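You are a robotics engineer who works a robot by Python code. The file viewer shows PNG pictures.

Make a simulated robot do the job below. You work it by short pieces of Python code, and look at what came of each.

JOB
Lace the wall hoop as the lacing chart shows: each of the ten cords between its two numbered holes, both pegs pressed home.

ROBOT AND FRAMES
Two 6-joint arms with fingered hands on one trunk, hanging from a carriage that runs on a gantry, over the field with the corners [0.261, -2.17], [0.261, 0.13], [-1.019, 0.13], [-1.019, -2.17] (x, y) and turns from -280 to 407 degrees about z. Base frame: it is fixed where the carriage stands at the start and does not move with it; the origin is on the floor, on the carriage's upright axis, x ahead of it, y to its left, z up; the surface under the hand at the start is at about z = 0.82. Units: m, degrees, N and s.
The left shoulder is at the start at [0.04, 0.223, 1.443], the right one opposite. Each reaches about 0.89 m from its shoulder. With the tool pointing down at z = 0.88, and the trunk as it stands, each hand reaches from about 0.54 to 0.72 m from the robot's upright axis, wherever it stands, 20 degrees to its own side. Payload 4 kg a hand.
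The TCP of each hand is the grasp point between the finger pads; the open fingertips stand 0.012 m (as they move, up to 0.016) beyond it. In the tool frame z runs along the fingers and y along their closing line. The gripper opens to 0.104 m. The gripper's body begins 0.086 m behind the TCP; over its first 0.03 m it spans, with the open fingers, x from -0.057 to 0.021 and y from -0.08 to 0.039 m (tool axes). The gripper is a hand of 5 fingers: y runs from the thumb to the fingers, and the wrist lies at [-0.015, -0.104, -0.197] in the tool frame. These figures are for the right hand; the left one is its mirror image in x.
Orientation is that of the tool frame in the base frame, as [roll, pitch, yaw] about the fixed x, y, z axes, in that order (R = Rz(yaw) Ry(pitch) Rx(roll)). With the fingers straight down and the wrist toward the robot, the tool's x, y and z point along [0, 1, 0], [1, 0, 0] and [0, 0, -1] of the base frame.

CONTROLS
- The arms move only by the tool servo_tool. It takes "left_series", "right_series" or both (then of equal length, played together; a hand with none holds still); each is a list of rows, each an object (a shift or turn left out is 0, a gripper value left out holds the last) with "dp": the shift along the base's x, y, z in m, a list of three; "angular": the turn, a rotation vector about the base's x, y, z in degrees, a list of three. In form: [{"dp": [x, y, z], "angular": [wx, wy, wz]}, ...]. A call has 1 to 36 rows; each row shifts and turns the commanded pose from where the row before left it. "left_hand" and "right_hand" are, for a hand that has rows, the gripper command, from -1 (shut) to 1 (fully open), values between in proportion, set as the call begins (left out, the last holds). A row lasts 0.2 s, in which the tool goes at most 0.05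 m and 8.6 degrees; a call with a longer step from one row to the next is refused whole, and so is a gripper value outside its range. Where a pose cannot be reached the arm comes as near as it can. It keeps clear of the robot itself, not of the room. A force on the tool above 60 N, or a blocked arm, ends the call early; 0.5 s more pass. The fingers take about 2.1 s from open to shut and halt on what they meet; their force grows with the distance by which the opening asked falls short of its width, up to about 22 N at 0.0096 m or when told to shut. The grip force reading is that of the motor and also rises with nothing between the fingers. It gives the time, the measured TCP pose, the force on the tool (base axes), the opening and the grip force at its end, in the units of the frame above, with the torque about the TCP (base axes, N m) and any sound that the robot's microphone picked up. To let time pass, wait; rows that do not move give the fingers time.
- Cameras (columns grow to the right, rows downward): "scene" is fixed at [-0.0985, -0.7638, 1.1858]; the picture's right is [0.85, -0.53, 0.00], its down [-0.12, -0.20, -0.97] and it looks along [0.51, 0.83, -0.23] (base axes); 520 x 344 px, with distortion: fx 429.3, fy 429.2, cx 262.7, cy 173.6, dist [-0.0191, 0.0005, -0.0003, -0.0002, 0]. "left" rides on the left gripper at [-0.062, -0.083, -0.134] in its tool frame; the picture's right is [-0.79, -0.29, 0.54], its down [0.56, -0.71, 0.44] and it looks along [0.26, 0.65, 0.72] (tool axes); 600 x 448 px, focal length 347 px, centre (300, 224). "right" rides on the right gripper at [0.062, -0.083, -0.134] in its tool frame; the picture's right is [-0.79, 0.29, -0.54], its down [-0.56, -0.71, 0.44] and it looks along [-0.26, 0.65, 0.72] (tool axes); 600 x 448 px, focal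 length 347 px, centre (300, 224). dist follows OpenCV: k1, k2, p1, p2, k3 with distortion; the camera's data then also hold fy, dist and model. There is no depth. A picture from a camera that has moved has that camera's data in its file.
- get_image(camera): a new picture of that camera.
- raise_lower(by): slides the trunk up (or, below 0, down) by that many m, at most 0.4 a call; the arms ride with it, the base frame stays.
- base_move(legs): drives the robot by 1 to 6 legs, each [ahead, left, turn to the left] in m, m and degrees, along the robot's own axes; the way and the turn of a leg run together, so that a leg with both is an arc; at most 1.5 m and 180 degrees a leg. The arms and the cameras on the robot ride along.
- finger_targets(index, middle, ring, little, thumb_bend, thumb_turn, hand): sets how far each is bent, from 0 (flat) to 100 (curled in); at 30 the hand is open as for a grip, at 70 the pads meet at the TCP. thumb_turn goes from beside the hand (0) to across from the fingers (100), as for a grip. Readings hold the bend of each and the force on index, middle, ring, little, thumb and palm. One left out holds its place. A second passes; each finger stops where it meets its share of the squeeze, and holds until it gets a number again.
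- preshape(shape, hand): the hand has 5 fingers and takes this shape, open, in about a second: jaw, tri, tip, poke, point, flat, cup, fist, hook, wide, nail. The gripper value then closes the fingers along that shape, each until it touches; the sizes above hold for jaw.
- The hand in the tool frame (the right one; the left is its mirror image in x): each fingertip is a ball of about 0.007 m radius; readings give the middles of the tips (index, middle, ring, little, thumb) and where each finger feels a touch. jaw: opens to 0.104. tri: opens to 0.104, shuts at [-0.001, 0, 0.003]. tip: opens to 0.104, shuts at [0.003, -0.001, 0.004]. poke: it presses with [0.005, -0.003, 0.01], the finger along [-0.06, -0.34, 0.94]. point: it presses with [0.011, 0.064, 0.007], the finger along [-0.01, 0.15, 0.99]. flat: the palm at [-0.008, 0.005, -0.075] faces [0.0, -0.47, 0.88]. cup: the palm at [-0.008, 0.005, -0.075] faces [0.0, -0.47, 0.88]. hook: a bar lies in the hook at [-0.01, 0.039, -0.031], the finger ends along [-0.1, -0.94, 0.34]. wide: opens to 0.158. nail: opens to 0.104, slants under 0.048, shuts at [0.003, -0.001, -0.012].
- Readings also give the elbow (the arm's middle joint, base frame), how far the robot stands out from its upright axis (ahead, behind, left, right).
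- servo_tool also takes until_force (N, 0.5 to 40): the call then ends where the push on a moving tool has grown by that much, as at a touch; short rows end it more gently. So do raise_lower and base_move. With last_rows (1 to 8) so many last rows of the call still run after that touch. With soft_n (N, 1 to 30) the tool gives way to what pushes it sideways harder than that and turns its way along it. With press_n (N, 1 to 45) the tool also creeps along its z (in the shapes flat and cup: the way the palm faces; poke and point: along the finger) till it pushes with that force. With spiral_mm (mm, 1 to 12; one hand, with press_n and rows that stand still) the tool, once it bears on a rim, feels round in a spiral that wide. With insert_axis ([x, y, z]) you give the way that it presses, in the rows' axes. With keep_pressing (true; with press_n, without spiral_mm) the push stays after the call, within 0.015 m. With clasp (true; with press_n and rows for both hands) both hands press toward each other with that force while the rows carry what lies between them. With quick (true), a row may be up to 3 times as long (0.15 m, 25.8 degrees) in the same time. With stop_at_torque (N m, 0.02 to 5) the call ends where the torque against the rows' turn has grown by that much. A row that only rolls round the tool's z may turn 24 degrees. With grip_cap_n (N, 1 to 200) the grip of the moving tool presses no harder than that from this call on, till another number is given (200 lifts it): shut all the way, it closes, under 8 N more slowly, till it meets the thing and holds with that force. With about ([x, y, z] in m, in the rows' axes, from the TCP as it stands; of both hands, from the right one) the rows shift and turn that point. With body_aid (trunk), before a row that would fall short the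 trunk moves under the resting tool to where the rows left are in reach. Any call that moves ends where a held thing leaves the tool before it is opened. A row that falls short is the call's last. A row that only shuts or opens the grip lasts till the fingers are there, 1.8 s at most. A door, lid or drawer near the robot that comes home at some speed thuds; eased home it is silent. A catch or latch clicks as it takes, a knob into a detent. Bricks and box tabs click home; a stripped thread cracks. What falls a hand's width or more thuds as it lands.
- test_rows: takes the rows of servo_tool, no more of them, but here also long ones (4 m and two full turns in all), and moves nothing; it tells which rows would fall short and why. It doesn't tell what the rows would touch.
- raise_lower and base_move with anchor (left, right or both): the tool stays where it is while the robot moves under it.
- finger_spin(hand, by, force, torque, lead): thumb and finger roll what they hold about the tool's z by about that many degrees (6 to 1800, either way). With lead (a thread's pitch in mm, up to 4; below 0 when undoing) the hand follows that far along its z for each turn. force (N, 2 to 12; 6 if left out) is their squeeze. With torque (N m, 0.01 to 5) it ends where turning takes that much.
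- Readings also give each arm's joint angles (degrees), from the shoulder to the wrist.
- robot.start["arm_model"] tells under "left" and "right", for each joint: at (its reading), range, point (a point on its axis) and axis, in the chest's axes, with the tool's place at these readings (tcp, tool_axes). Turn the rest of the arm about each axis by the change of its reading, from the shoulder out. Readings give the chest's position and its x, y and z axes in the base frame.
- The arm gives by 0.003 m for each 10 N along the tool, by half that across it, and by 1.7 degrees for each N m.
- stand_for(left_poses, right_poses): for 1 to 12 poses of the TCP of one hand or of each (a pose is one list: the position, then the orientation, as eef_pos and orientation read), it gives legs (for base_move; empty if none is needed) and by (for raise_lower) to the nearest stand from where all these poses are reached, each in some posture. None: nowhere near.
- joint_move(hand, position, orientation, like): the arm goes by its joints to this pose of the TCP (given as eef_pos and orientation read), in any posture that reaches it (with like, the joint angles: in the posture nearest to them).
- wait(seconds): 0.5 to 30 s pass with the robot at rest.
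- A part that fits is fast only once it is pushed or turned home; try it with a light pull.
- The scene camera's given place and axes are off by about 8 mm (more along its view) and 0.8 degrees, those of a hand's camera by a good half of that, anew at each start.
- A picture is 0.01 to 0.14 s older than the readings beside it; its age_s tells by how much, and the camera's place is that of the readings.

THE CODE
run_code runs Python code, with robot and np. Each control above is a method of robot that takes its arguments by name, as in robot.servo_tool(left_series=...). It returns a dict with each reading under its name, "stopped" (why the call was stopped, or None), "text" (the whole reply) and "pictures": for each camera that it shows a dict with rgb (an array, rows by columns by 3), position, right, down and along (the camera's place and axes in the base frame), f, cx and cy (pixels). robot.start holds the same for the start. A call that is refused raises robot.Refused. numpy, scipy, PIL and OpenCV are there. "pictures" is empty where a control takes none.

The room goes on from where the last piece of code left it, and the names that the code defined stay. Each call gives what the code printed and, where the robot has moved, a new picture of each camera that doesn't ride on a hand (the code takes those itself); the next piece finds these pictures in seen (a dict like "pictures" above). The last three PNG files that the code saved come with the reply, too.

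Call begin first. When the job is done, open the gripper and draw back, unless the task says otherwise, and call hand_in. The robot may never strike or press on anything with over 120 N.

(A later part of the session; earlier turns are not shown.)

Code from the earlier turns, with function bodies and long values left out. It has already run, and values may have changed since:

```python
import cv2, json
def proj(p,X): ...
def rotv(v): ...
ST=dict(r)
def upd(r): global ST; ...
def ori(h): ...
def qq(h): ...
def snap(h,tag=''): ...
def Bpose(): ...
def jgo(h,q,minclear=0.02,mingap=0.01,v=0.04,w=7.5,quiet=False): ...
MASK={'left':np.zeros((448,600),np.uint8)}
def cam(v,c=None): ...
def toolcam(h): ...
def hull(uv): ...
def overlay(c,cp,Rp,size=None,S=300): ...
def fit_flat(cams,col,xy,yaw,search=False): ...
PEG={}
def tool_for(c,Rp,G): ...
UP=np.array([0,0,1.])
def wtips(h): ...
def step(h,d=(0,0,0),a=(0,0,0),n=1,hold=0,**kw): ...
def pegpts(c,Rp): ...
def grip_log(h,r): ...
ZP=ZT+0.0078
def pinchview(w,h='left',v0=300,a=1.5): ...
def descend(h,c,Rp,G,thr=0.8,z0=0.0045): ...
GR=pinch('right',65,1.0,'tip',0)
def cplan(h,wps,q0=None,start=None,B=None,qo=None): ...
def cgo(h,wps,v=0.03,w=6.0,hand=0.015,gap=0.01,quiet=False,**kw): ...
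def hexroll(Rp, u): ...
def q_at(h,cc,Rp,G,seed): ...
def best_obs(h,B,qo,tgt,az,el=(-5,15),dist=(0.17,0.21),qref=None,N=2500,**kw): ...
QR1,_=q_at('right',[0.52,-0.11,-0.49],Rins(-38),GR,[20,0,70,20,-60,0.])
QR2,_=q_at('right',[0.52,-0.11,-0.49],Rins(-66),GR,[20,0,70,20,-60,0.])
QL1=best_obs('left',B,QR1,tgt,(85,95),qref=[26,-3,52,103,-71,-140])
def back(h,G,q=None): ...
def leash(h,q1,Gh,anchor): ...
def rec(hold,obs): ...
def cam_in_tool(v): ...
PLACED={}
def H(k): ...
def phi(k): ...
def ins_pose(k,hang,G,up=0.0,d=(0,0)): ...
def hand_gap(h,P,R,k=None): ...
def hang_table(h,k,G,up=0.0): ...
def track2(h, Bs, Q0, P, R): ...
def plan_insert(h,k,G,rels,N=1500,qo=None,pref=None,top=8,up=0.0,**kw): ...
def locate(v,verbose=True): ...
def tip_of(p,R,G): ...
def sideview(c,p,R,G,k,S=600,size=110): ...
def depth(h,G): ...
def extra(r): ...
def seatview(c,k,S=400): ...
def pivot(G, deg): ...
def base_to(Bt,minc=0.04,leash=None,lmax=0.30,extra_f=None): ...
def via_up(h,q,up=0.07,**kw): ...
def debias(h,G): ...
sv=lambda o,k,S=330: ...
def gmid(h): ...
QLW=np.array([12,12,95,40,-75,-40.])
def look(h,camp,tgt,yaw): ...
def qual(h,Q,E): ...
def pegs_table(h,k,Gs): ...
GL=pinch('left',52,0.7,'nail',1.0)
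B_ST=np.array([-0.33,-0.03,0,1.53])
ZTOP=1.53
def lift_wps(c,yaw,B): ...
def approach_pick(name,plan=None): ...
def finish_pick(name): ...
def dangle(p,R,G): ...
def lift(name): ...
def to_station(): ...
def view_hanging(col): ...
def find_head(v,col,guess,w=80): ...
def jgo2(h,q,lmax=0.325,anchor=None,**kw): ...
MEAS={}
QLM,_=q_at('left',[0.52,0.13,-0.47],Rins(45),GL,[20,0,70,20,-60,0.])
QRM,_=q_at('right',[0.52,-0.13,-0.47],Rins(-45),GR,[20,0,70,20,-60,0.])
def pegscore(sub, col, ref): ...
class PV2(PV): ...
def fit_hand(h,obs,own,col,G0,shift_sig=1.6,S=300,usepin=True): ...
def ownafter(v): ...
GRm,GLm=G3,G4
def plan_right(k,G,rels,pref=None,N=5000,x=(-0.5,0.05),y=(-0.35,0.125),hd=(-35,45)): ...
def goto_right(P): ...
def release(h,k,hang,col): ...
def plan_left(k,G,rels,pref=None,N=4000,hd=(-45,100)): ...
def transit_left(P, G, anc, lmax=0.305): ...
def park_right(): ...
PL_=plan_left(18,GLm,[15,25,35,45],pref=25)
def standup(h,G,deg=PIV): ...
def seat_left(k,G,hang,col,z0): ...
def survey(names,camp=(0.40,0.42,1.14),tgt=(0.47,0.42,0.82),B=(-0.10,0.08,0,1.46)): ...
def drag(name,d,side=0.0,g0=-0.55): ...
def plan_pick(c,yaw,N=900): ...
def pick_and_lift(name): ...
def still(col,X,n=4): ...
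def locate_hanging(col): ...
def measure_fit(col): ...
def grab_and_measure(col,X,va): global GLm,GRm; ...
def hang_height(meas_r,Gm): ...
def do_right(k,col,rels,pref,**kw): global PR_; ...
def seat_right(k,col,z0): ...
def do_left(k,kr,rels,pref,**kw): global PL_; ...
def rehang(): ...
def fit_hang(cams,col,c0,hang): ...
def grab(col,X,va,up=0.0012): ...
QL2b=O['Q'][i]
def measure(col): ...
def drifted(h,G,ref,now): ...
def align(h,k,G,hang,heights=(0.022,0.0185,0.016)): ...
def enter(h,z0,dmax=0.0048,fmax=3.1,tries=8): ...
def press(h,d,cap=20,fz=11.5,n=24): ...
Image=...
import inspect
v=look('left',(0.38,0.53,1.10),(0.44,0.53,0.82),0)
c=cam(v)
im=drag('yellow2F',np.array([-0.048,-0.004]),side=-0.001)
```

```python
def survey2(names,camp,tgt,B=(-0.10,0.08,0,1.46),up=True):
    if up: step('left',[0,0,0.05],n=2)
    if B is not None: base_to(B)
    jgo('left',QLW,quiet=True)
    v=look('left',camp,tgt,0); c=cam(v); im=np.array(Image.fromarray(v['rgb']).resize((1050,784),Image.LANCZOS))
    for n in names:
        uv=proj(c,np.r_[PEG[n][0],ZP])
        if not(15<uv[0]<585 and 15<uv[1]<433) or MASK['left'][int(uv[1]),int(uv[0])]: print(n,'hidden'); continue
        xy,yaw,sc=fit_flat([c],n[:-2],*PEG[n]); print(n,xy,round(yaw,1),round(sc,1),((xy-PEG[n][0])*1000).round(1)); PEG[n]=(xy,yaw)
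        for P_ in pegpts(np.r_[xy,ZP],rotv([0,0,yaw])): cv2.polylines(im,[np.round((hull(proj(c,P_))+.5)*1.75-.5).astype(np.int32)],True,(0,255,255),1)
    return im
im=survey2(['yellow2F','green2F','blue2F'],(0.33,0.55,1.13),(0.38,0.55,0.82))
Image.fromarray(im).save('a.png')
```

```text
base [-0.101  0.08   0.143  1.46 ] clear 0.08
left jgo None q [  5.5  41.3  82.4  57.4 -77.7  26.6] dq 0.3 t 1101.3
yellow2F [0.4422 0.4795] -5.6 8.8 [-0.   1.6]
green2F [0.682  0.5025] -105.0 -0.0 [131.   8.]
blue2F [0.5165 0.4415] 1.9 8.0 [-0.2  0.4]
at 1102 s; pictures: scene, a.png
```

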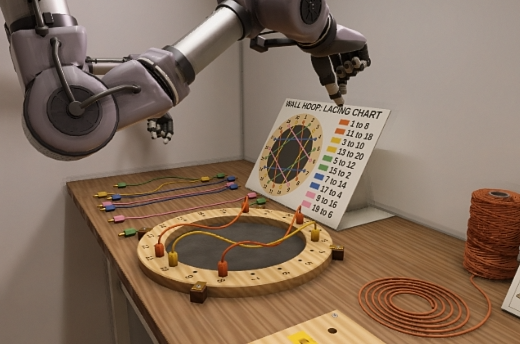

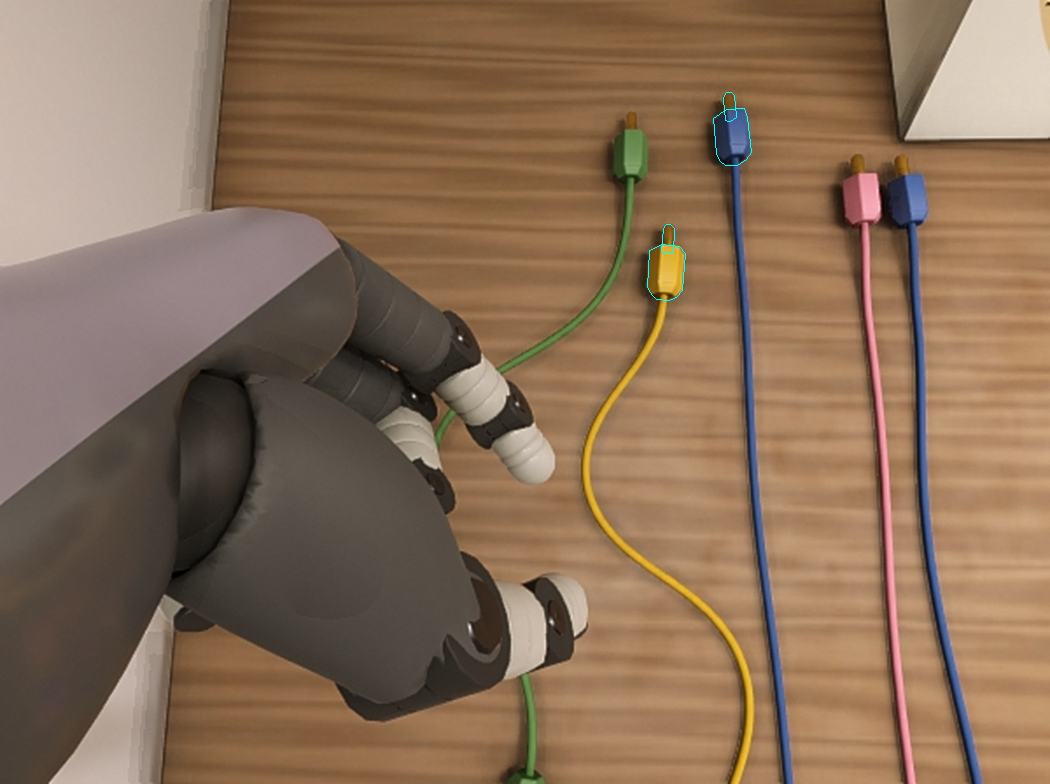

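```python
v=snap('left'); c=cam(v)
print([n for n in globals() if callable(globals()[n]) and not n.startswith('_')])
def bp(c,uv,z):
    from scipy.optimize import least_squares
    r=least_squares(lambda xy: proj(c,np.r_[xy,z])-uv,[0.4,0.4]); return r.x
for uv in [(630,153),(628,215),(622,250),(612,280),(595,305),(570,328),(520,358),(667,271)]:
    print(uv,bp(c,(np.array(uv)+.5)/1.75-.5,0.8225 if uv not in[(630,153),(667,271)] else ZP).round(4))
xy,yaw,sc=fit_flat([c],'green',bp(c,np.array([630,153])/1.75,ZP),-3.0); print(xy,yaw,sc); PEG['green2F']=(xy,yaw)
for p in [(0.49,0.535),(0.505,0.498),(0.47,0.54)]:
    plan_pick(np.r_[p,ZP],0)
```

```text
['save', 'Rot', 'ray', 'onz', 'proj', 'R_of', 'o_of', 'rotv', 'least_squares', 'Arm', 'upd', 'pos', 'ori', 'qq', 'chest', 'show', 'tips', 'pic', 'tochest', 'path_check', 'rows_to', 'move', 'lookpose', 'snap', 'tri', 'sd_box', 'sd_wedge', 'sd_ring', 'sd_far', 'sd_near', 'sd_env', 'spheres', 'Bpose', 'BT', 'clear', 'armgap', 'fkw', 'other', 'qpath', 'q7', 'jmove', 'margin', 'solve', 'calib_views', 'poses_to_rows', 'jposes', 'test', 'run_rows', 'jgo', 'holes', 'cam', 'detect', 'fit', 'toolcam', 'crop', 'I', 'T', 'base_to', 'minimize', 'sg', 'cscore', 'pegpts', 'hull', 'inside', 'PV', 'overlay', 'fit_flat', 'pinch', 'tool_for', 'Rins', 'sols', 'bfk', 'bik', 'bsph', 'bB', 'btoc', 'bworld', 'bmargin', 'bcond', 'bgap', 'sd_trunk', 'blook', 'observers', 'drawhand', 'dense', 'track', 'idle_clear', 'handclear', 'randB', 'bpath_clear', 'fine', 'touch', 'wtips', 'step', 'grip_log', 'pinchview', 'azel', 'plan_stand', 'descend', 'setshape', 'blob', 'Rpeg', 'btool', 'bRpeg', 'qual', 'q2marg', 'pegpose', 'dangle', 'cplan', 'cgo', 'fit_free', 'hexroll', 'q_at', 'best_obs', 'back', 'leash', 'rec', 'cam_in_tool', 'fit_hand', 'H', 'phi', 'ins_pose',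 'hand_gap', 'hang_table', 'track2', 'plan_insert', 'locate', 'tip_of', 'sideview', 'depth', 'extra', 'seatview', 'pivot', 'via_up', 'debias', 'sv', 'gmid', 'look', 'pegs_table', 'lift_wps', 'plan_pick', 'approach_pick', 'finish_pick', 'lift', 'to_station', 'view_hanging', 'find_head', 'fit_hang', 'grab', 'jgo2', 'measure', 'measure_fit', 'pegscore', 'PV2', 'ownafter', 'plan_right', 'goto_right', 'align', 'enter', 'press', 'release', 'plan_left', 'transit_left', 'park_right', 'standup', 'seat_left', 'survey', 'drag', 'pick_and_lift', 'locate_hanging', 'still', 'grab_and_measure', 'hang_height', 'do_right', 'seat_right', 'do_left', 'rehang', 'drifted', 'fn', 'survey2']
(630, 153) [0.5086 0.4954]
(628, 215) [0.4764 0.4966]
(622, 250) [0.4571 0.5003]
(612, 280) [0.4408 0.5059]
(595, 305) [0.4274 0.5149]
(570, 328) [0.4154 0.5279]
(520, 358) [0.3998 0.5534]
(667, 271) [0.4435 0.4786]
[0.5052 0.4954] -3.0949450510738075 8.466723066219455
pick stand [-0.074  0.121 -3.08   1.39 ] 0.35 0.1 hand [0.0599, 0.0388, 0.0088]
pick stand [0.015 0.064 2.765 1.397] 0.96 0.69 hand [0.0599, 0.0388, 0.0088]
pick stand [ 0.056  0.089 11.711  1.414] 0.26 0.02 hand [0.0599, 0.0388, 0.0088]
at 1102 s; pictures: none, as the robot has not moved
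```

```python
v1,im=approach_pick('yellow2F')
xy,yaw=PEG['yellow2F']; c=np.r_[xy,ZP]; Rp=rotv([0,0,yaw]); P_,R_=tool_for(c,Rp,GL)
t=P_+np.array(ST['left_fingertips'])[[0,4]]@R_.T; print('tips rel peg',((t-c)@Rp).round(4), t.round(4))
Image.fromarray(np.hstack([v1['rgb'],im])).save('a.png')
```

```text
pick stand [ 0.038  0.01  11.565  1.396] 0.69 0.79 hand [0.0599, 0.0388, 0.0088]
base [ 0.039  0.012 11.572  1.398] clear 0.051
yellow2F [0.4415 0.4796] -5.9 5.0 moved mm [-0.7  0.1]
tips rel peg [[-0.0003 -0.0204 -0.0015]
 [-0.001   0.021  -0.0003]] [[0.4391 0.4594 0.8263]
 [0.4426 0.5006 0.8275]]
at 1116 s; pictures: scene, a.png
```

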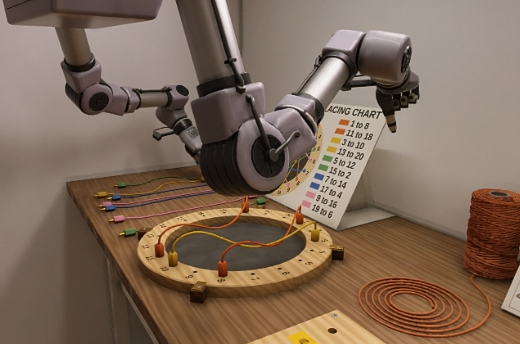

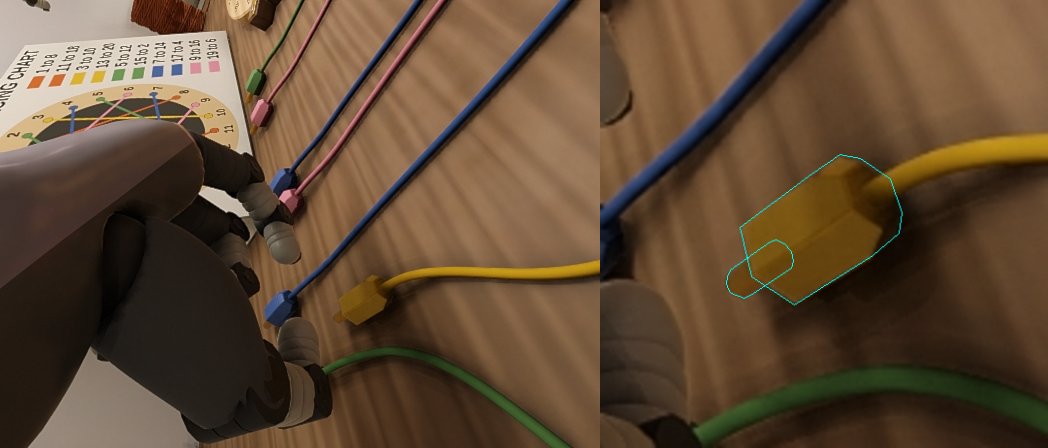

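```python
def land(name,side=0.0):
    xy,yaw=PEG[name]; c=np.r_[xy,ZP]; Rp=rotv([0,0,yaw]); c1=c+side*Rp[:,1]
    cgo('left',[tool_for(c1+0.028*UP,Rp,GL)],hand=0.008,quiet=True)
    r=descend('left',c1,Rp,GL); t=wtips('left'); out=[pinchview(snap('left'),v0=290,a=2)]
    print('tips rel',((t-c)@Rp).round(4).tolist(), r['left_force'] if 'left_force' in r else '')
    return out,t
out,t=land('yellow2F',-0.004)
Image.fromarray(np.hstack([cv2.resize(out[0],(600,600)),cv2.resize(snap('left')['rgb'],(803,600))])).save('a.png')
```

```text
down [[0.4373, 0.4546, 0.8274], [0.4417, 0.4971, 0.8292]] [1.2, 0.0, 0.1, 0.0, 0.0, 0.1] ['left_touch: [[-0.0108, 0.0147, -0.0055], -, -, -, -]']
tips rel [[-0.0016, -0.0253, -0.0004], [-0.0016, 0.0175, 0.0014]]
at 1122 s; pictures: scene, a.png
```

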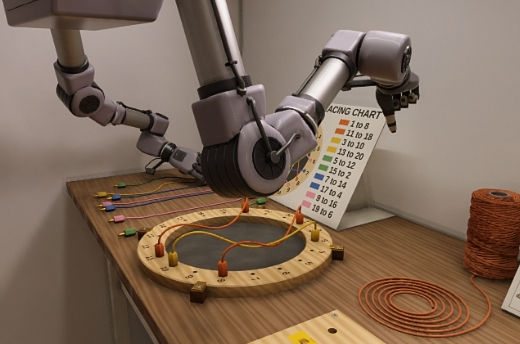

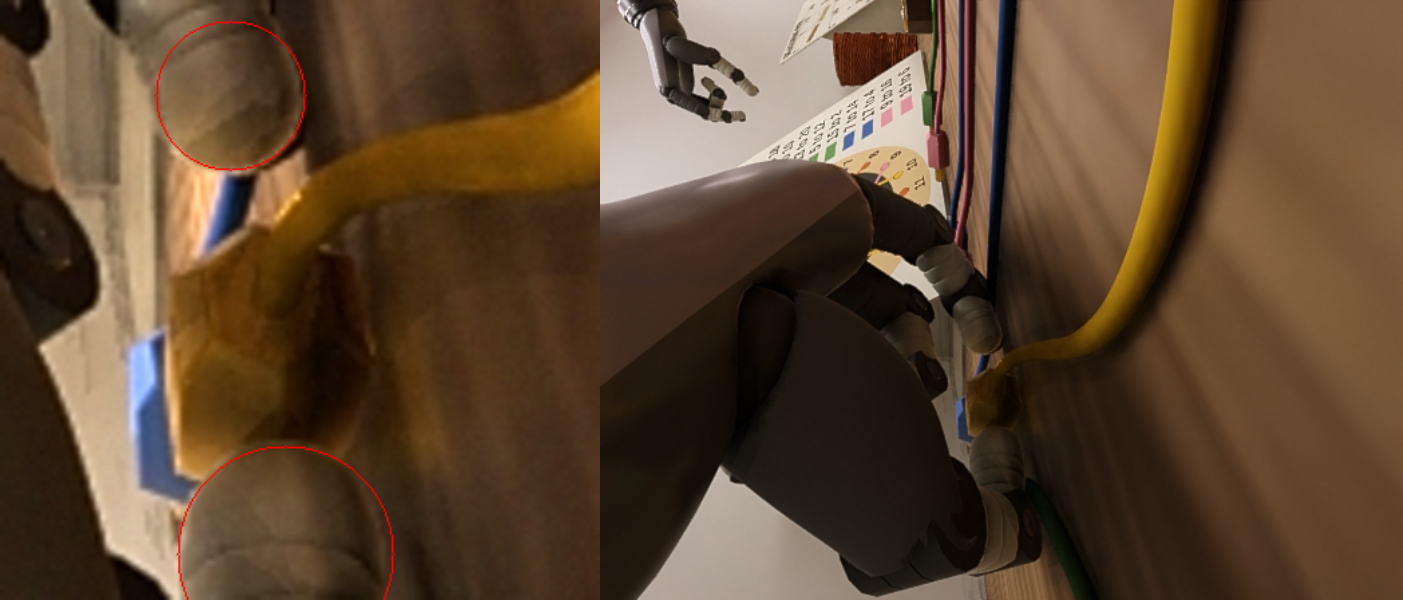

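```python
def close_pick(name,side=0.0):
    xy,yaw=PEG[name]; Rp=rotv([0,0,yaw]); out=[]
    r=step('left',np.array([0,0,0.0004])-0.6*side*Rp[:,1],hold=1); r=step('left',hold=2,left_hand=-1,grip_cap_n=5); out.append(pinchview(snap('left'),v0=290,a=2)); grip_log('left',r)
    for dz in (0.004,0.008,0.012): r=step('left',[0,0,dz],n=2,hold=1)
    grip_log('left',r); out.append(pinchview(snap('left'),v0=290,a=2))
    return out
out=close_pick('yellow2F',-0.004)
Image.fromarray(np.hstack([cv2.resize(o,(448,448)) for o in out]+[snap('left')['rgb']])).save('a.png')
```

```text
t 1124.6 w 0.0117 gf 4.7 ff [4.3, 0.1, 0.0, 0.0, 4.8, 0.0] F [-0.36, -0.43, 2.36] [-0.0074  0.0114 -0.0123] [-0.0003 -0.016  -0.0122] ['left_touch: [[-0.0049, 0.0066, -0.0131], -, -, -, [-0.0012, -0.0109, -0.0122]]'] None
t 1127.4 w 0.0109 gf 3.3 ff [3.3, 0.0, 0.0, 0.0, 3.3, 0.0] F [-0.4, 0.0, 0.5] [-0.0072  0.01   -0.0118] [-0.0003 -0.016  -0.0122] ['left_touch: [[-0.0048, 0.0064, -0.0121], -, -, -, [-0.0024, -0.0107, -0.0128]]'] None
at 1127 s; pictures: scene, a.png
```

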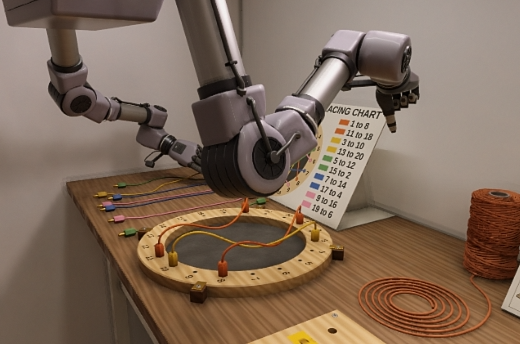

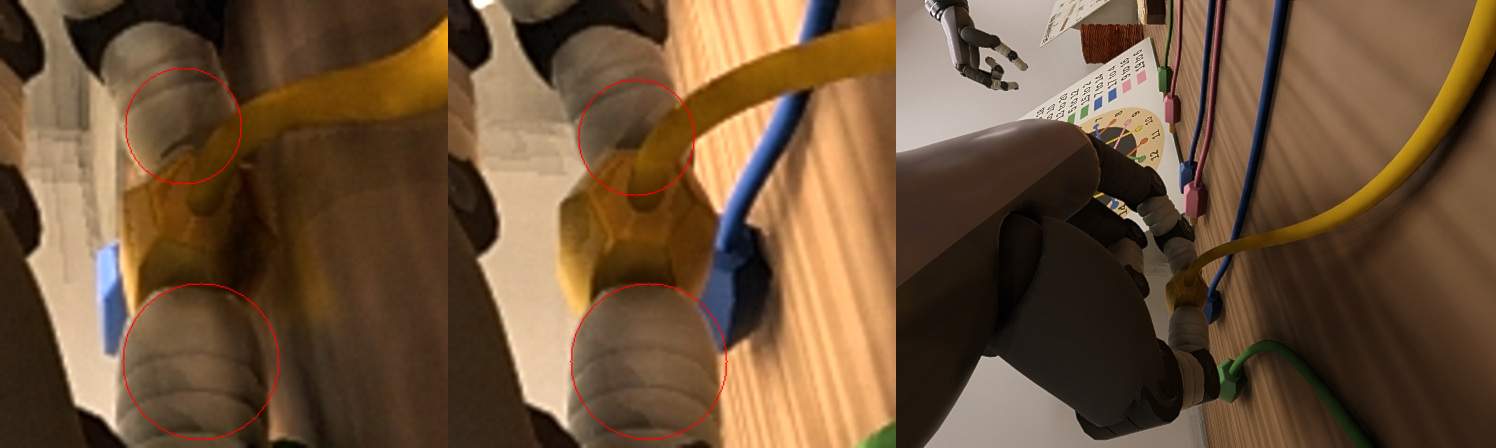

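```python
lift('yellow2F'); to_station()
X,va=locate_hanging('yellow'); print(X,va if not isinstance(va,dict) else '')
```

```text
t 1142.0 w 0.0096 gf 9.1 ff [8.5, 0.1, 0.0, 0.0, 8.7, 0.0] F [0.2, -0.6, -0.1] [-0.0072  0.01   -0.0118] [-0.0003 -0.0155 -0.0138] ['left_touch: [[-0.0039, 0.0068, -0.0104], -, -, -, [-0.0008, -0.0101, -0.0098]]'] None
base [-0.169 -0.031  0.074  1.529] clear 0.051
hanging clear 0.091 0.936
left jgo None q [  63.3  -15.2   69.4   25.1 -105.5    2.6] dq 0.3 t 1157.0
base [-0.33  -0.029 -0.034  1.528] clear 0.145
t 1158.8 w 0.0099 gf 9.2 ff [8.7, 0.0, 0.0, 0.1, 8.6, 0.0] F [-0.5, 1.0, -0.1] [-0.0072  0.01   -0.0118] [-0.0003 -0.0155 -0.0138] ['left_touch: [[-0.0056, 0.0057, -0.01], -, -, -, [-0.0011, -0.0096, -0.0109]]'] None
swing px [0. 0. 0. 1.] at [ 0.2993 -0.0367  1.0917] [0.81, 0.81]
[ 0.2993 -0.0367  1.0917]
at 1177 s; pictures: scene
```

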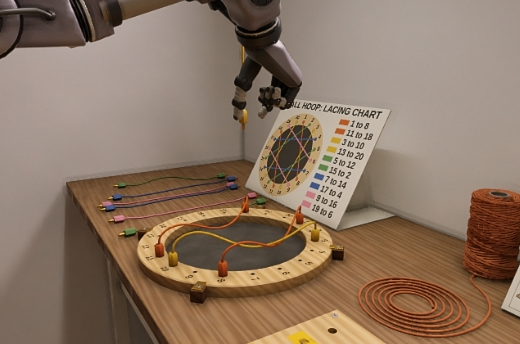

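```python
grab_and_measure('yellow',X,va)
```

```text
height 1.0888 seen 1.0917
hang fit [-2.9 -1.3  0. ] 8.8 flat off 9
centre by [ 0.1  0.1 -1.1] flat off 9
t 1187.6 w 0.0097 gf 14.0 ff [13.2, 0.0, 0.0, 0.1, 13.1, 0.0] F [0.09, 0.26, -0.14] [0.0056 0.0108 0.0035] [-0.0018 -0.0116  0.003 ] ['right_touch: [[0.0046, 0.0075, 0.004], -, -, -, [-0.0006, -0.0067, 0.0027]]'] None
left in hand: d [1.9 2.4 0.3] tip [1.8 2.1 2.6] tilt [-5.  -0.6] roll 38 shifts [-0.6  0.6  0.9  1.8] score [8.3, 11.2, 3.7]
right in hand: d [-0.3 -0.1  2.5] tip [-0.3  0.3  2. ] tilt [1.  0.8] roll 23 shifts [ 0.5  4.9 -1.5 -0.6] score [7.5, 9.2, 1.5]
at 1225 s; pictures: scene, b.png
```

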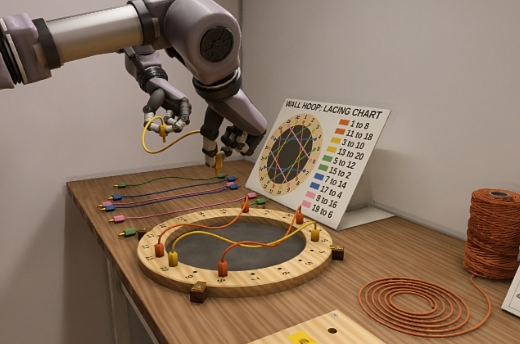

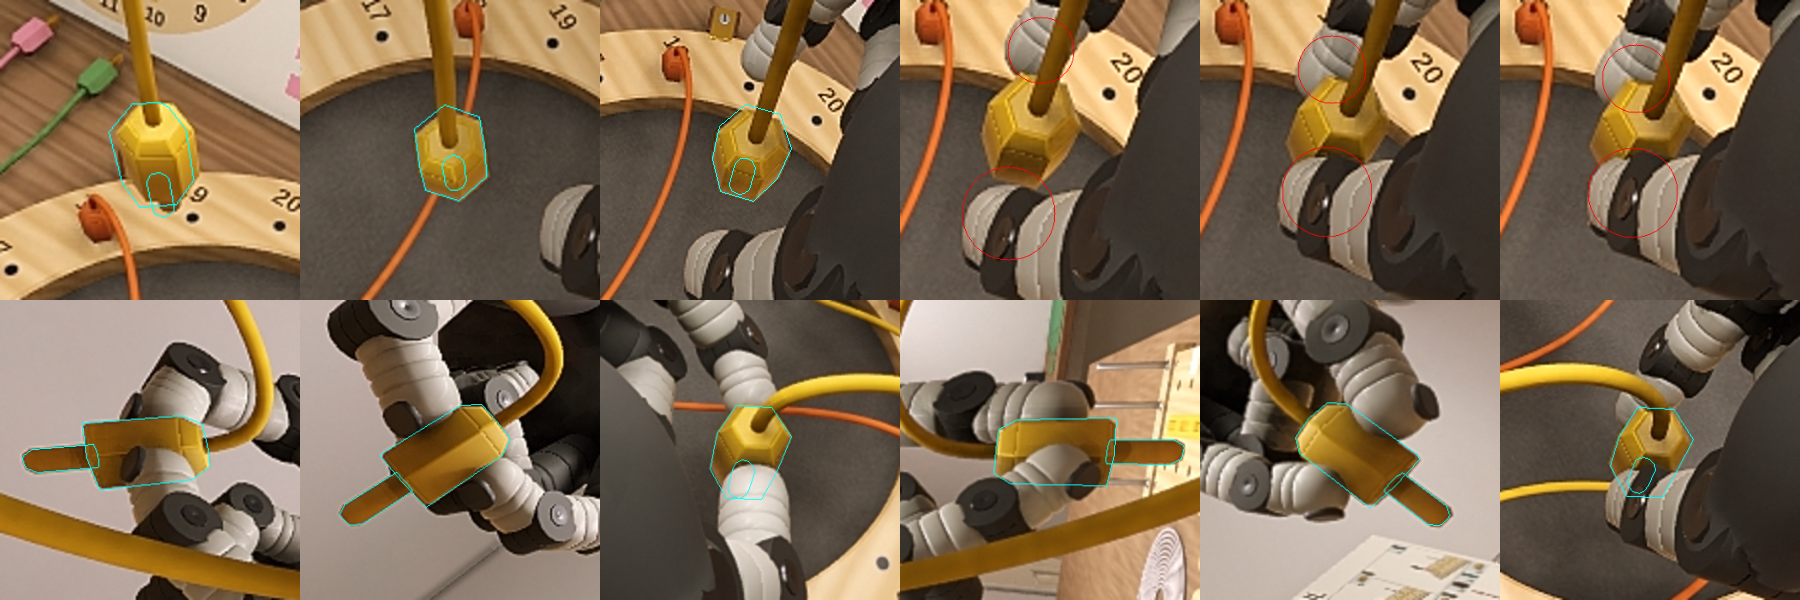

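```python
z0=do_right(13,'yellow',[60,75,90,100],85)
```

```text
right plan 13 B [-0.512 -0.108 35.642  1.452] rel 100.0 scores 0.68 0.46 qR [ 33.  -7.  28. -49. -43. 117.] qL [ 47. -15.  38.  35. -71. -20.] gaps [ 14.  14. 301.] n 63
other order: leash 0.397
base [-0.512 -0.108 35.459  1.452] clear 0.11
  drift px [2.1 1.7] ncc 0.72 side mm -0.61 pivot deg 4.9
  tip over hole 13 [0.7 0.5 7.8] marks 7 reading [1.2 1.7 8. ]
  tip over hole 13 [0.8 0.5 4.7] marks 7 reading [1.2 1.6 4.7]
  tip over hole 13 [-0.9 -0.3  2.2] marks 8 reading [-1.6 -0.   2.1]
at 1241 s; pictures: scene, a.png
```

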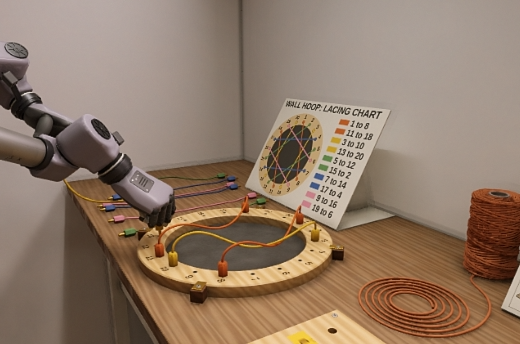

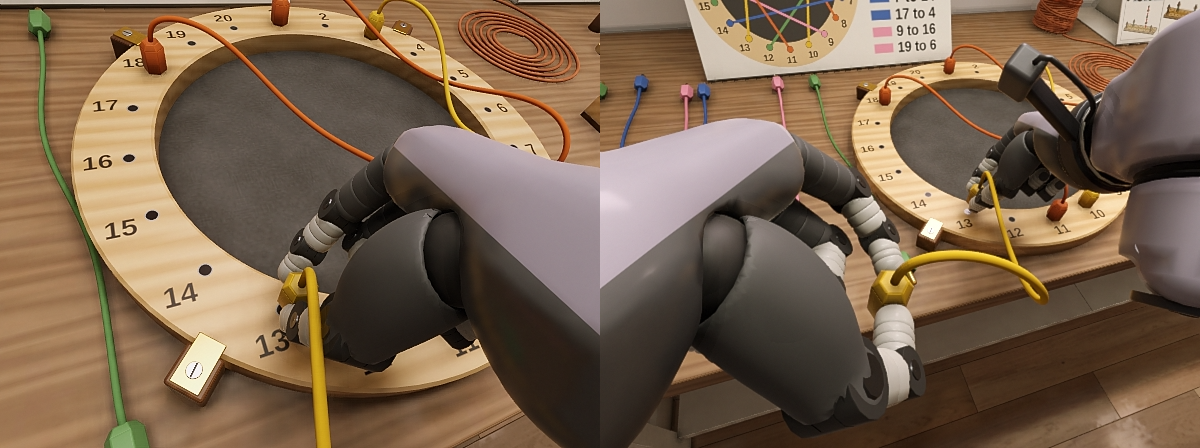

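```python
ok=seat_right(13,'yellow',z0); print(ok,PLACED)
```

```text
enter [0. 0.] -0.2:[-0.2, -0.3, 0.2] 1.0:[0.2, 0.2, 2.3] 2.2:[0.0, -0.0, 4.3] [14.0, 0.2, 0.1, 0.0, 14.0, 0.1]
  enter [1.8 0. ] 0.5:[0.0, 0.2, 2.3] 1.7:[-0.6, 0.6, 3.9] [13.3, 0.0, 0.1, 0.0, 14.3, 0.0]
  enter [0.9 0.9] 0.5:[-0.4, 0.4, 2.3] 1.7:[-0.8, 0.6, 4.2] [13.5, 0.0, 0.0, 0.0, 14.3, 0.0]
  enter [-1.3  1.3] 0.5:[-0.5, 0.4, 1.5] 1.7:[-1.0, 0.2, 4.2] [13.6, 0.0, 0.1, 0.0, 14.3, 0.0]
  enter [-1.3 -1.3] 0.5:[-0.8, -0.1, 1.8] 1.7:[-1.0, -0.0, 4.8] [13.4, 0.0, 0.0, 0.0, 14.5, 0.0]
  enter [ 1.3 -1.3] 0.5:[-0.2, -0.2, 1.6] 1.7:[0.1, 0.1, 3.5] [14.3, 0.0, 0.0, 0.1, 13.9, 0.0]
  enter [-1.8  0. ] 0.5:[-0.3, -0.2, 2.5] 1.7:[-0.5, 0.4, 4.2] [13.6, 0.1, 0.0, 0.0, 14.5, 0.0]
  enter [-0.  -1.8] 0.5:[-0.5, 0.1, 2.0] 1.7:[-0.9, 0.6, 3.8] [13.6, 0.0, 0.1, 0.0, 14.2, 0.1]
NOT ENTERED
False {8: 'orange', 1: 'orange', 11: 'orange', 18: 'orange', 10: 'yellow', 3: 'yellow'}
at 1265 s; pictures: scene
```

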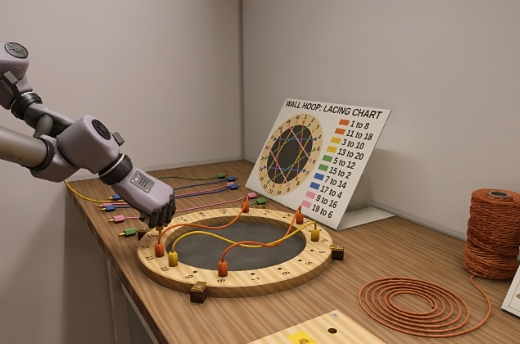

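```python
vl=snap('left'); vr=snap('right')
p,R,cc,n=locate(vr); print('tip',((tip_of(p,R,GRm)-H(13))*1000).round(1))
pl,Rl,cl,nl=locate(vl)
uv=proj(cl,H(13)+[0,0,0.008]); print(uv)
u,v_=uv.round().astype(int); a=Image.fromarray(vl['rgb'][v_-30:v_+30,u-30:u+30]).resize((600,600),Image.LANCZOS)
b=overlay(cc,p+R@GRm[0],R@GRm[1],S=600)
Image.fromarray(np.hstack([np.array(a),b])).save('a.png')
```

```text
locate right [5, 6, 14, 15, 16, 17, 19, 20] med px 0.09 vs reading mm [-0.3 -0.1 -0.3]
tip [1.  0.2 0.9]
locate left [12, 13, 14] med px 0.09 vs reading mm [0.6 0.4 0. ]
[368.9279 206.6311]
at 1265 s; pictures: a.png
```

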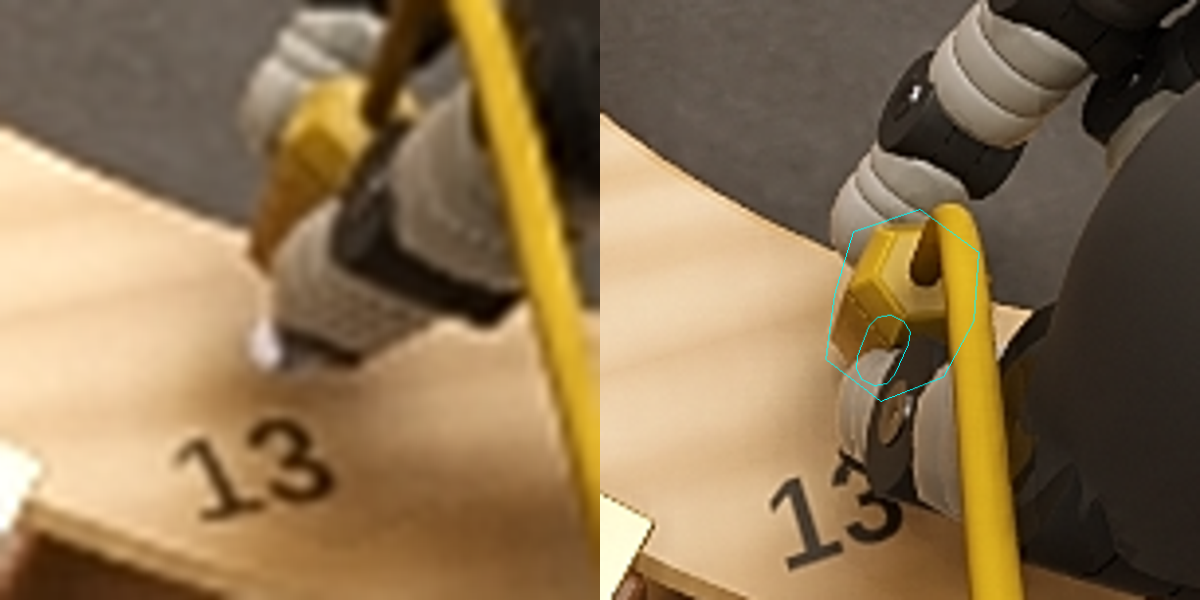

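```python
print(B_ST,QLM,qq('left'),qq('right'))
```

```text
[-0.33 -0.03  0.    1.53] [ 24.9345   2.381   74.069   47.7508 -90.1206 -20.4144] [ 46.7 -14.8  38.3  34.6 -70.7 -19.6] [ 31.1  -7.4  34.  -46.7 -46.7 112.9]
at 1265 s; pictures: none, as the robot has not moved
```

```python
def remeasure(col,left_too=True):
    global GLm,GRm
    step('right',[0,0,0.07],n=4)
    if ZTOP-Bpose()[3]>0.005: upd(robot.raise_lower(by=float(ZTOP-Bpose()[3])))
    try: jgo2('right',QRM,lmax=0.30); jgo2('left',QLM,lmax=0.30)
    except RuntimeError as e: print(e); jgo2('left',QLM,lmax=0.30); jgo2('right',QRM,lmax=0.30)
    old=dict(MEAS); oG=(GLm,GRm)
    jgo2('right',QR1); jgo2('left',QL1); r1=rec('right','left'); rown=snap('right'); jgo2('right',QR2); jgo2('left',QL2b); r2=rec('right','left'); jgo2('left',QLM)
    MEAS['r']=(r1,r2,rown); GRm,im=fit_hand('right',[r1,r2],rown,col,GR)
    return im,old,oG
im,oldM,oG=remeasure('yellow')
Image.fromarray(np.vstack([im,np.hstack([overlay(dict(toolcam('right'),rgb=x['rgb']),*G_,S=300) for x,G_ in [(oldM['r'][2],oG[1]),(vr,oG[1]),(MEAS['r'][2],oG[1])]])])).save('a.png')
drifted('right',oG[1],oldM['r'][2],MEAS['r'][2]);
```

```text
right in hand: d [0.5 0.5 3.8] tip [0.5 2.2 3.4] tilt [0.9 3.7] roll 23 shifts [ 1.3 -0.7  0.2  0.4] score [5.5, 9.3, 4.7]
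  drift px [1.8 1.4] ncc 0.59 side mm -0.51 pivot deg 4.2
at 1288 s; pictures: scene, a.png
```

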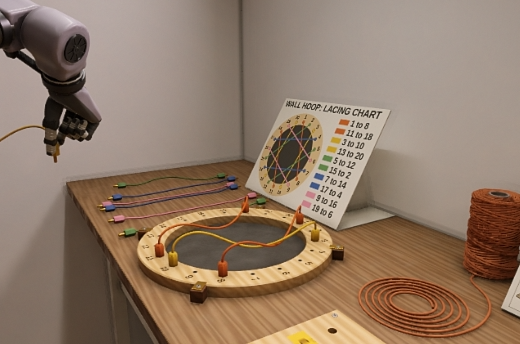

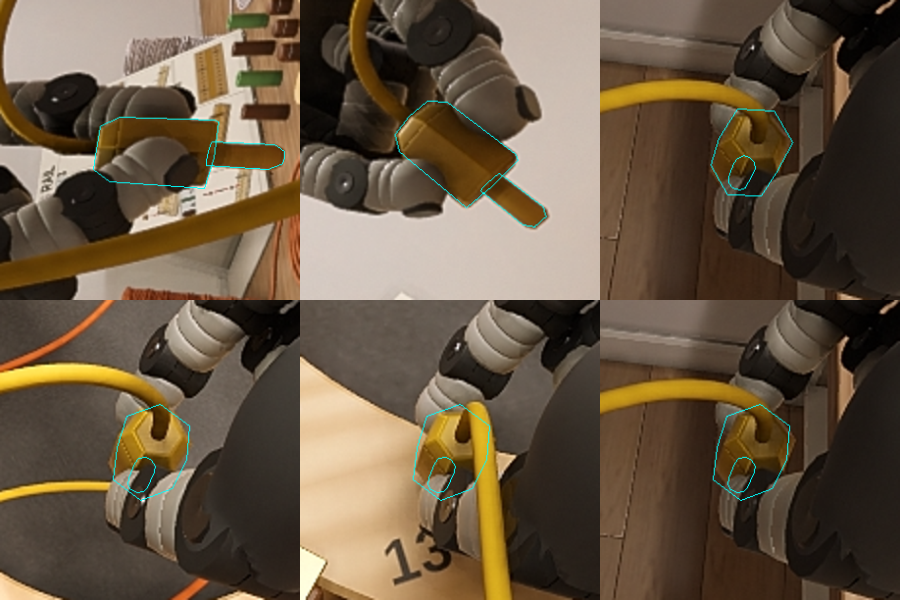

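```python
src=inspect.getsource(drifted).replace("b*=0.6 if abs(b)<2.5 else 1","b*=0.4 if abs(b)<6 else 0.8")
exec(src)
def enter(h,z0,dmax=0.0048,fmax=3.1,tries=12):
    off=np.zeros(2); seen_=[]; d=-z0; G=GRm if h=='right' else GLm
    pv=(ori(h)@G[1][:,2])[:2]; pv/=np.linalg.norm(pv); pw=np.array([-pv[1],pv[0]])
    for t in range(tries):
        log=[]; ok=True
        while d<dmax-1e-4:
            dz=min(0.0012 if d>-0.001 else 0.002,dmax-d); r=step(h,[0,0,-dz],hold=2); d+=dz; F=np.array(r[h+'_mean force']); log.append(f"{d*1000:.1f}:{F.round(1).tolist()}")
            if F[2]>fmax or np.linalg.norm(F[:2])>2.6: ok=False; break
        print('  enter',(off*1000).round(1),' '.join(log[-3:]),r[h+'_finger forces'])
        if ok: return d,F
        if max(r[h+'_finger forces'][1:4])>1.0: print('  curled finger touches'); return (d if d>0.003 else 0),F
        seen_.append(off.copy()); u=F[:2]/max(np.linalg.norm(F[:2]),1e-6)
        if np.linalg.norm(F[:2])>1.1 and t<3: new=off+0.0013*u
        else:
            C=[0.0018*((i+0.5*(j%2))*pv+0.866*j*pw) for i in range(-3,4) for j in range(-2,3)]
            C=[c for c in C if min(np.linalg.norm(c-s) for s in seen_)>0.0009]
            new=min(C,key=lambda c:np.hypot(c@pv/1.35,c@pw)+0.02*np.linalg.norm(c-off))
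        step(h,[0,0,d+0.0015],n=2); step(h,np.r_[new-off,0],hold=1); d=-0.0015; off=new
    step(h,[0,0,d+0.002],n=2)
    return 0,F
z0=do_right(13,'yellow',[60,75,90,100],85,N=12000)
```

```text
right plan 13 B [-0.512  0.087 16.863  1.446] rel 100.0 scores 0.58 0.64 qR [ 26.  -7.  44. -31. -42.  84.] qL [ 41. -11.  50.  37. -86. -27.] gaps [ 13.  16. 301.] n 164
other order: leash 0.361
base [-0.512  0.087 16.929  1.447] clear 0.113
  drift unknown 0.38
  tip over hole 13 [-0.3 -1.3  8.3] marks 9 reading [-0.2 -0.3  8.4]
  tip over hole 13 [ 0.1 -0.6  4.2] marks 8 reading [-0.2 -0.   3.6]
  tip over hole 13 [0.3 0.1 2. ] marks 9 reading [0.4 0.7 2.4]
at 1304 s; pictures: scene, a.png
```

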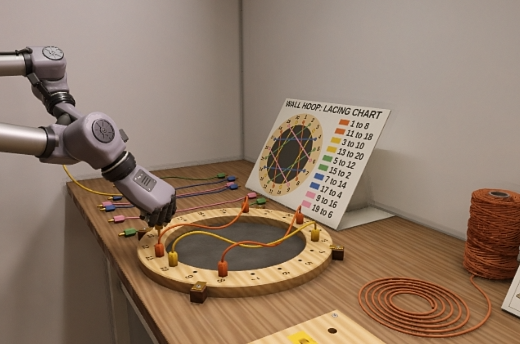

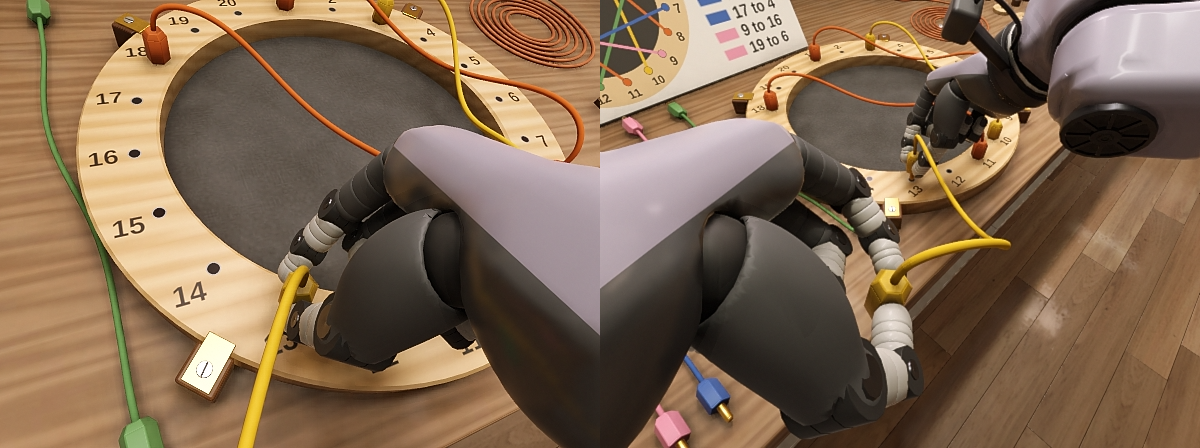

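```python
vl=snap('left'); pl,Rl,cl,nl=locate(vl); Image.fromarray(sideview(dict(cl,rgb=vl['rgb']),None,None,None,13,S=600,size=60)).save('a.png')
ok=seat_right(13,'yellow',z0); print(ok,PLACED)
```

```text
locate left [12] med px 0.06 vs reading mm [-0.   0.4 -0.4]
  enter [0. 0.] 2.4:[0.6, 0.0, 0.2] 3.6:[0.9, -0.2, 1.1] 4.8:[-0.1, 0.3, 1.9] [14.5, 0.0, 0.0, 0.0, 14.6, 0.1]
  press 6.8:3.0/0.9 9.0:2.1/0.4 10.3:3.9/1.3 10.8:4.4/0.3 10.3:5.8/2.0 11.7:6.9/1.4 12.0:7.9/1.0 13.8:6.5/0.7 13.8:5.3/0.9 17.7:6.0/0.3 SNAP 18.0:8.0/1.4 18.0:8.8/1.0 18.2:10.8/2.2 [20.7, 0.0, 0.1, 0.0, 22.5, 0.0] side shift [-1.8  0.1]
  released None None [0.3, -0.5, -0.2] {}
True {8: 'orange', 1: 'orange', 11: 'orange', 18: 'orange', 10: 'yellow', 3: 'yellow', 13: 'yellow'}
at 1326 s; pictures: scene, a.png, b.png
```

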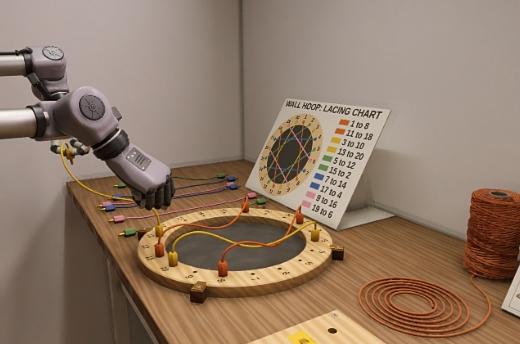

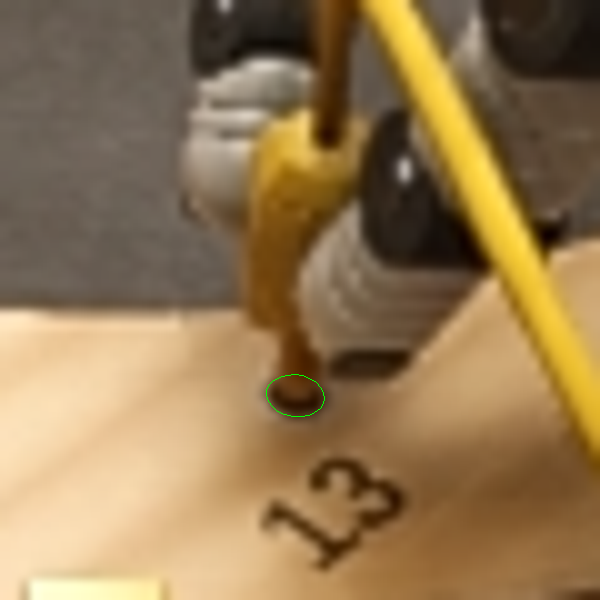

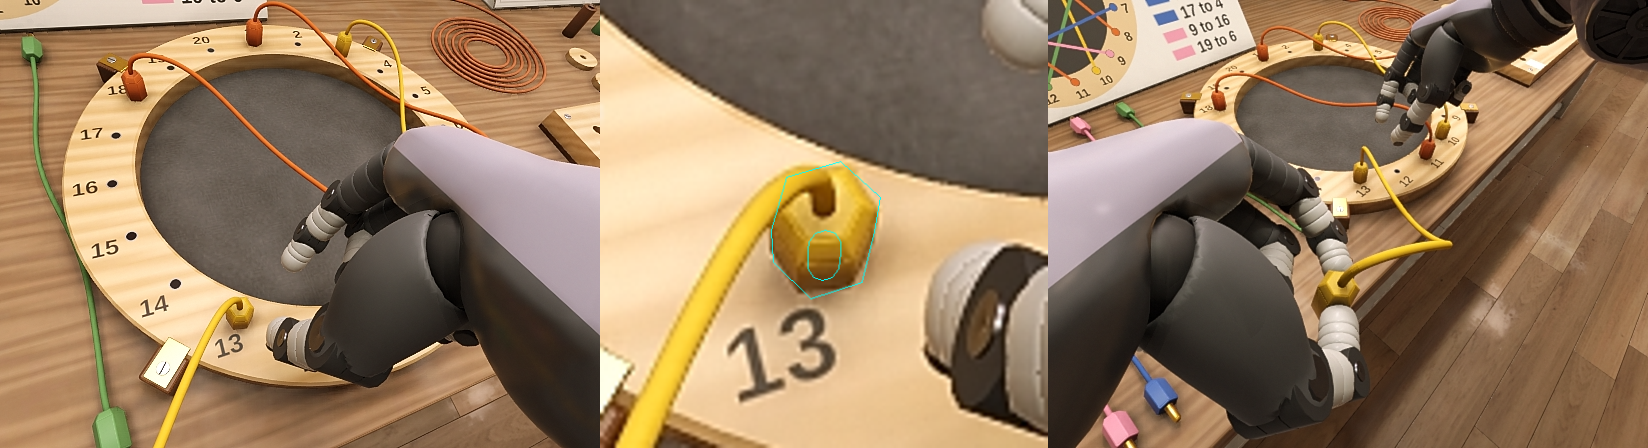

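```python
z0=do_left(20,13,[55,62,70,80],65)
```

```text
left plan 20 B [ -0.271   0.061 -31.33    1.419] rel 62.0 score 1.02 q [ 25.  15.  51.  48. -38.  15.] [ 26.   7.  51.   9. -40.  31.] gaps [ 0. 29. 44.]
transit margin 0.003 ztxaztxa
  drift px [-1.7  0.6] ncc 0.72 side mm 0.2 pivot deg 1.6
  tip over hole 20 [-0.7 -0.6  7.6] marks 1 reading [-0.7 -1.1  8.2]
  tip over hole 20 [-0.8 -0.5  4.3] marks 1 reading [0.1 0.1 3.9]
  tip over hole 20 [ 0.6 -0.9  1. ] marks 1 reading [ 2.2 -1.7  1.8]
at 1348 s; pictures: scene, a.png
```

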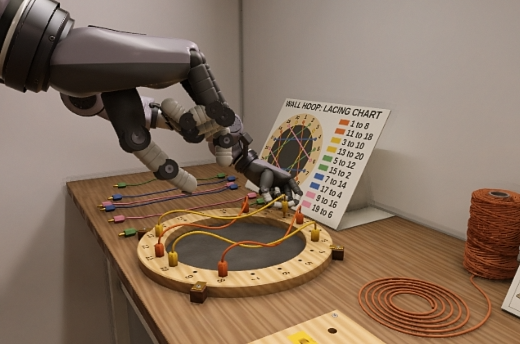

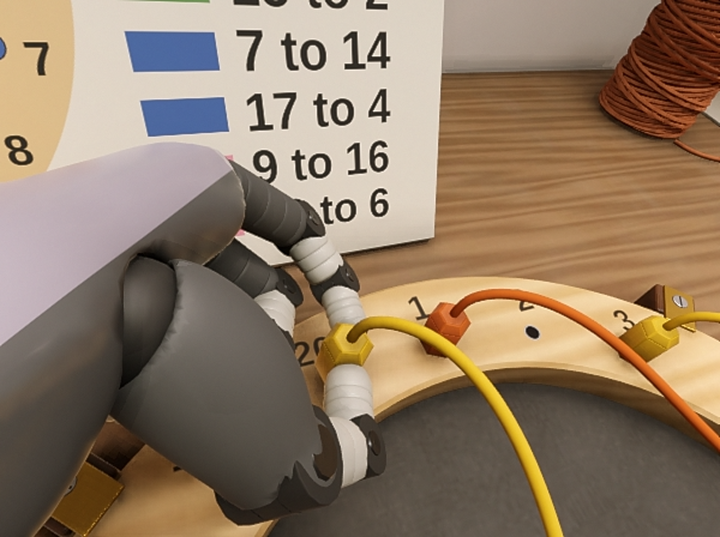

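```python
im=seat_left(20,GLm,PL_['hang'],'yellow',z0)
print(PLACED)
if im is not None: Image.fromarray(im).save('b.png')
```

```text
enter [0. 0.] 1.0:[-0.1, 0.1, 0.5] 2.2:[0.2, -0.8, 1.6] 3.4:[-0.9, -0.6, 5.0] [16.8, 0.0, 0.0, 0.1, 17.9, 0.0]
  enter [-0.3 -1.8] 0.5:[0.3, 0.0, -0.2] 1.7:[-0.1, 0.4, 1.4] 2.9:[-1.1, -0.7, 4.5] [17.3, 0.1, 0.1, 0.1, 18.5, 0.1]
  enter [-1.4 -2.5] 1.7:[0.0, -0.1, -0.4] 2.9:[-0.3, -0.6, -0.4] 4.1:[-0.0, -0.3, 0.8] [9.0, 0.0, 0.1, 0.1, 9.0, 0.0]
  standup [[0.9, -0.4, 1.0], [-0.1, -0.2, 0.8], [0.6, -0.6, 1.0], [0.6, -0.5, 1.0]] [4.3, 0.0, 0.1, 0.0, 3.6, 0.0] 0.0096
  press 7.9:2.4/0.8 9.6:2.4/0.1 10.4:4.0/1.2 10.6:6.7/1.3 10.9:7.3/1.8 10.7:7.8/0.4 11.0:9.5/1.3 11.3:9.7/1.0 11.7:10.4/0.5 12.9:10.1/1.1 13.2:11.4/0.5 13.0:12.3/1.1 13.1:12.0/0.4 13.2:11.7/0.5 13.2:11.7/1.1 13.3:11.7/0.8 13.3:11.2/1.0 13.4:10.7/1.1 16.5:6.6/1.6 SNAP 17.2:6.7/2.1 17.4:10.1/1.1 [21.4, 0.1, 0.0, 0.0, 23.1, 0.0] side shift [-0.6  0.5]
  released None None [0.1, -0.2, -0.5] {}
{8: 'orange', 1: 'orange', 11: 'orange', 18: 'orange', 10: 'yellow', 3: 'yellow', 13: 'yellow', 20: 'yellow'}
at 1387 s; pictures: scene, b.png
```

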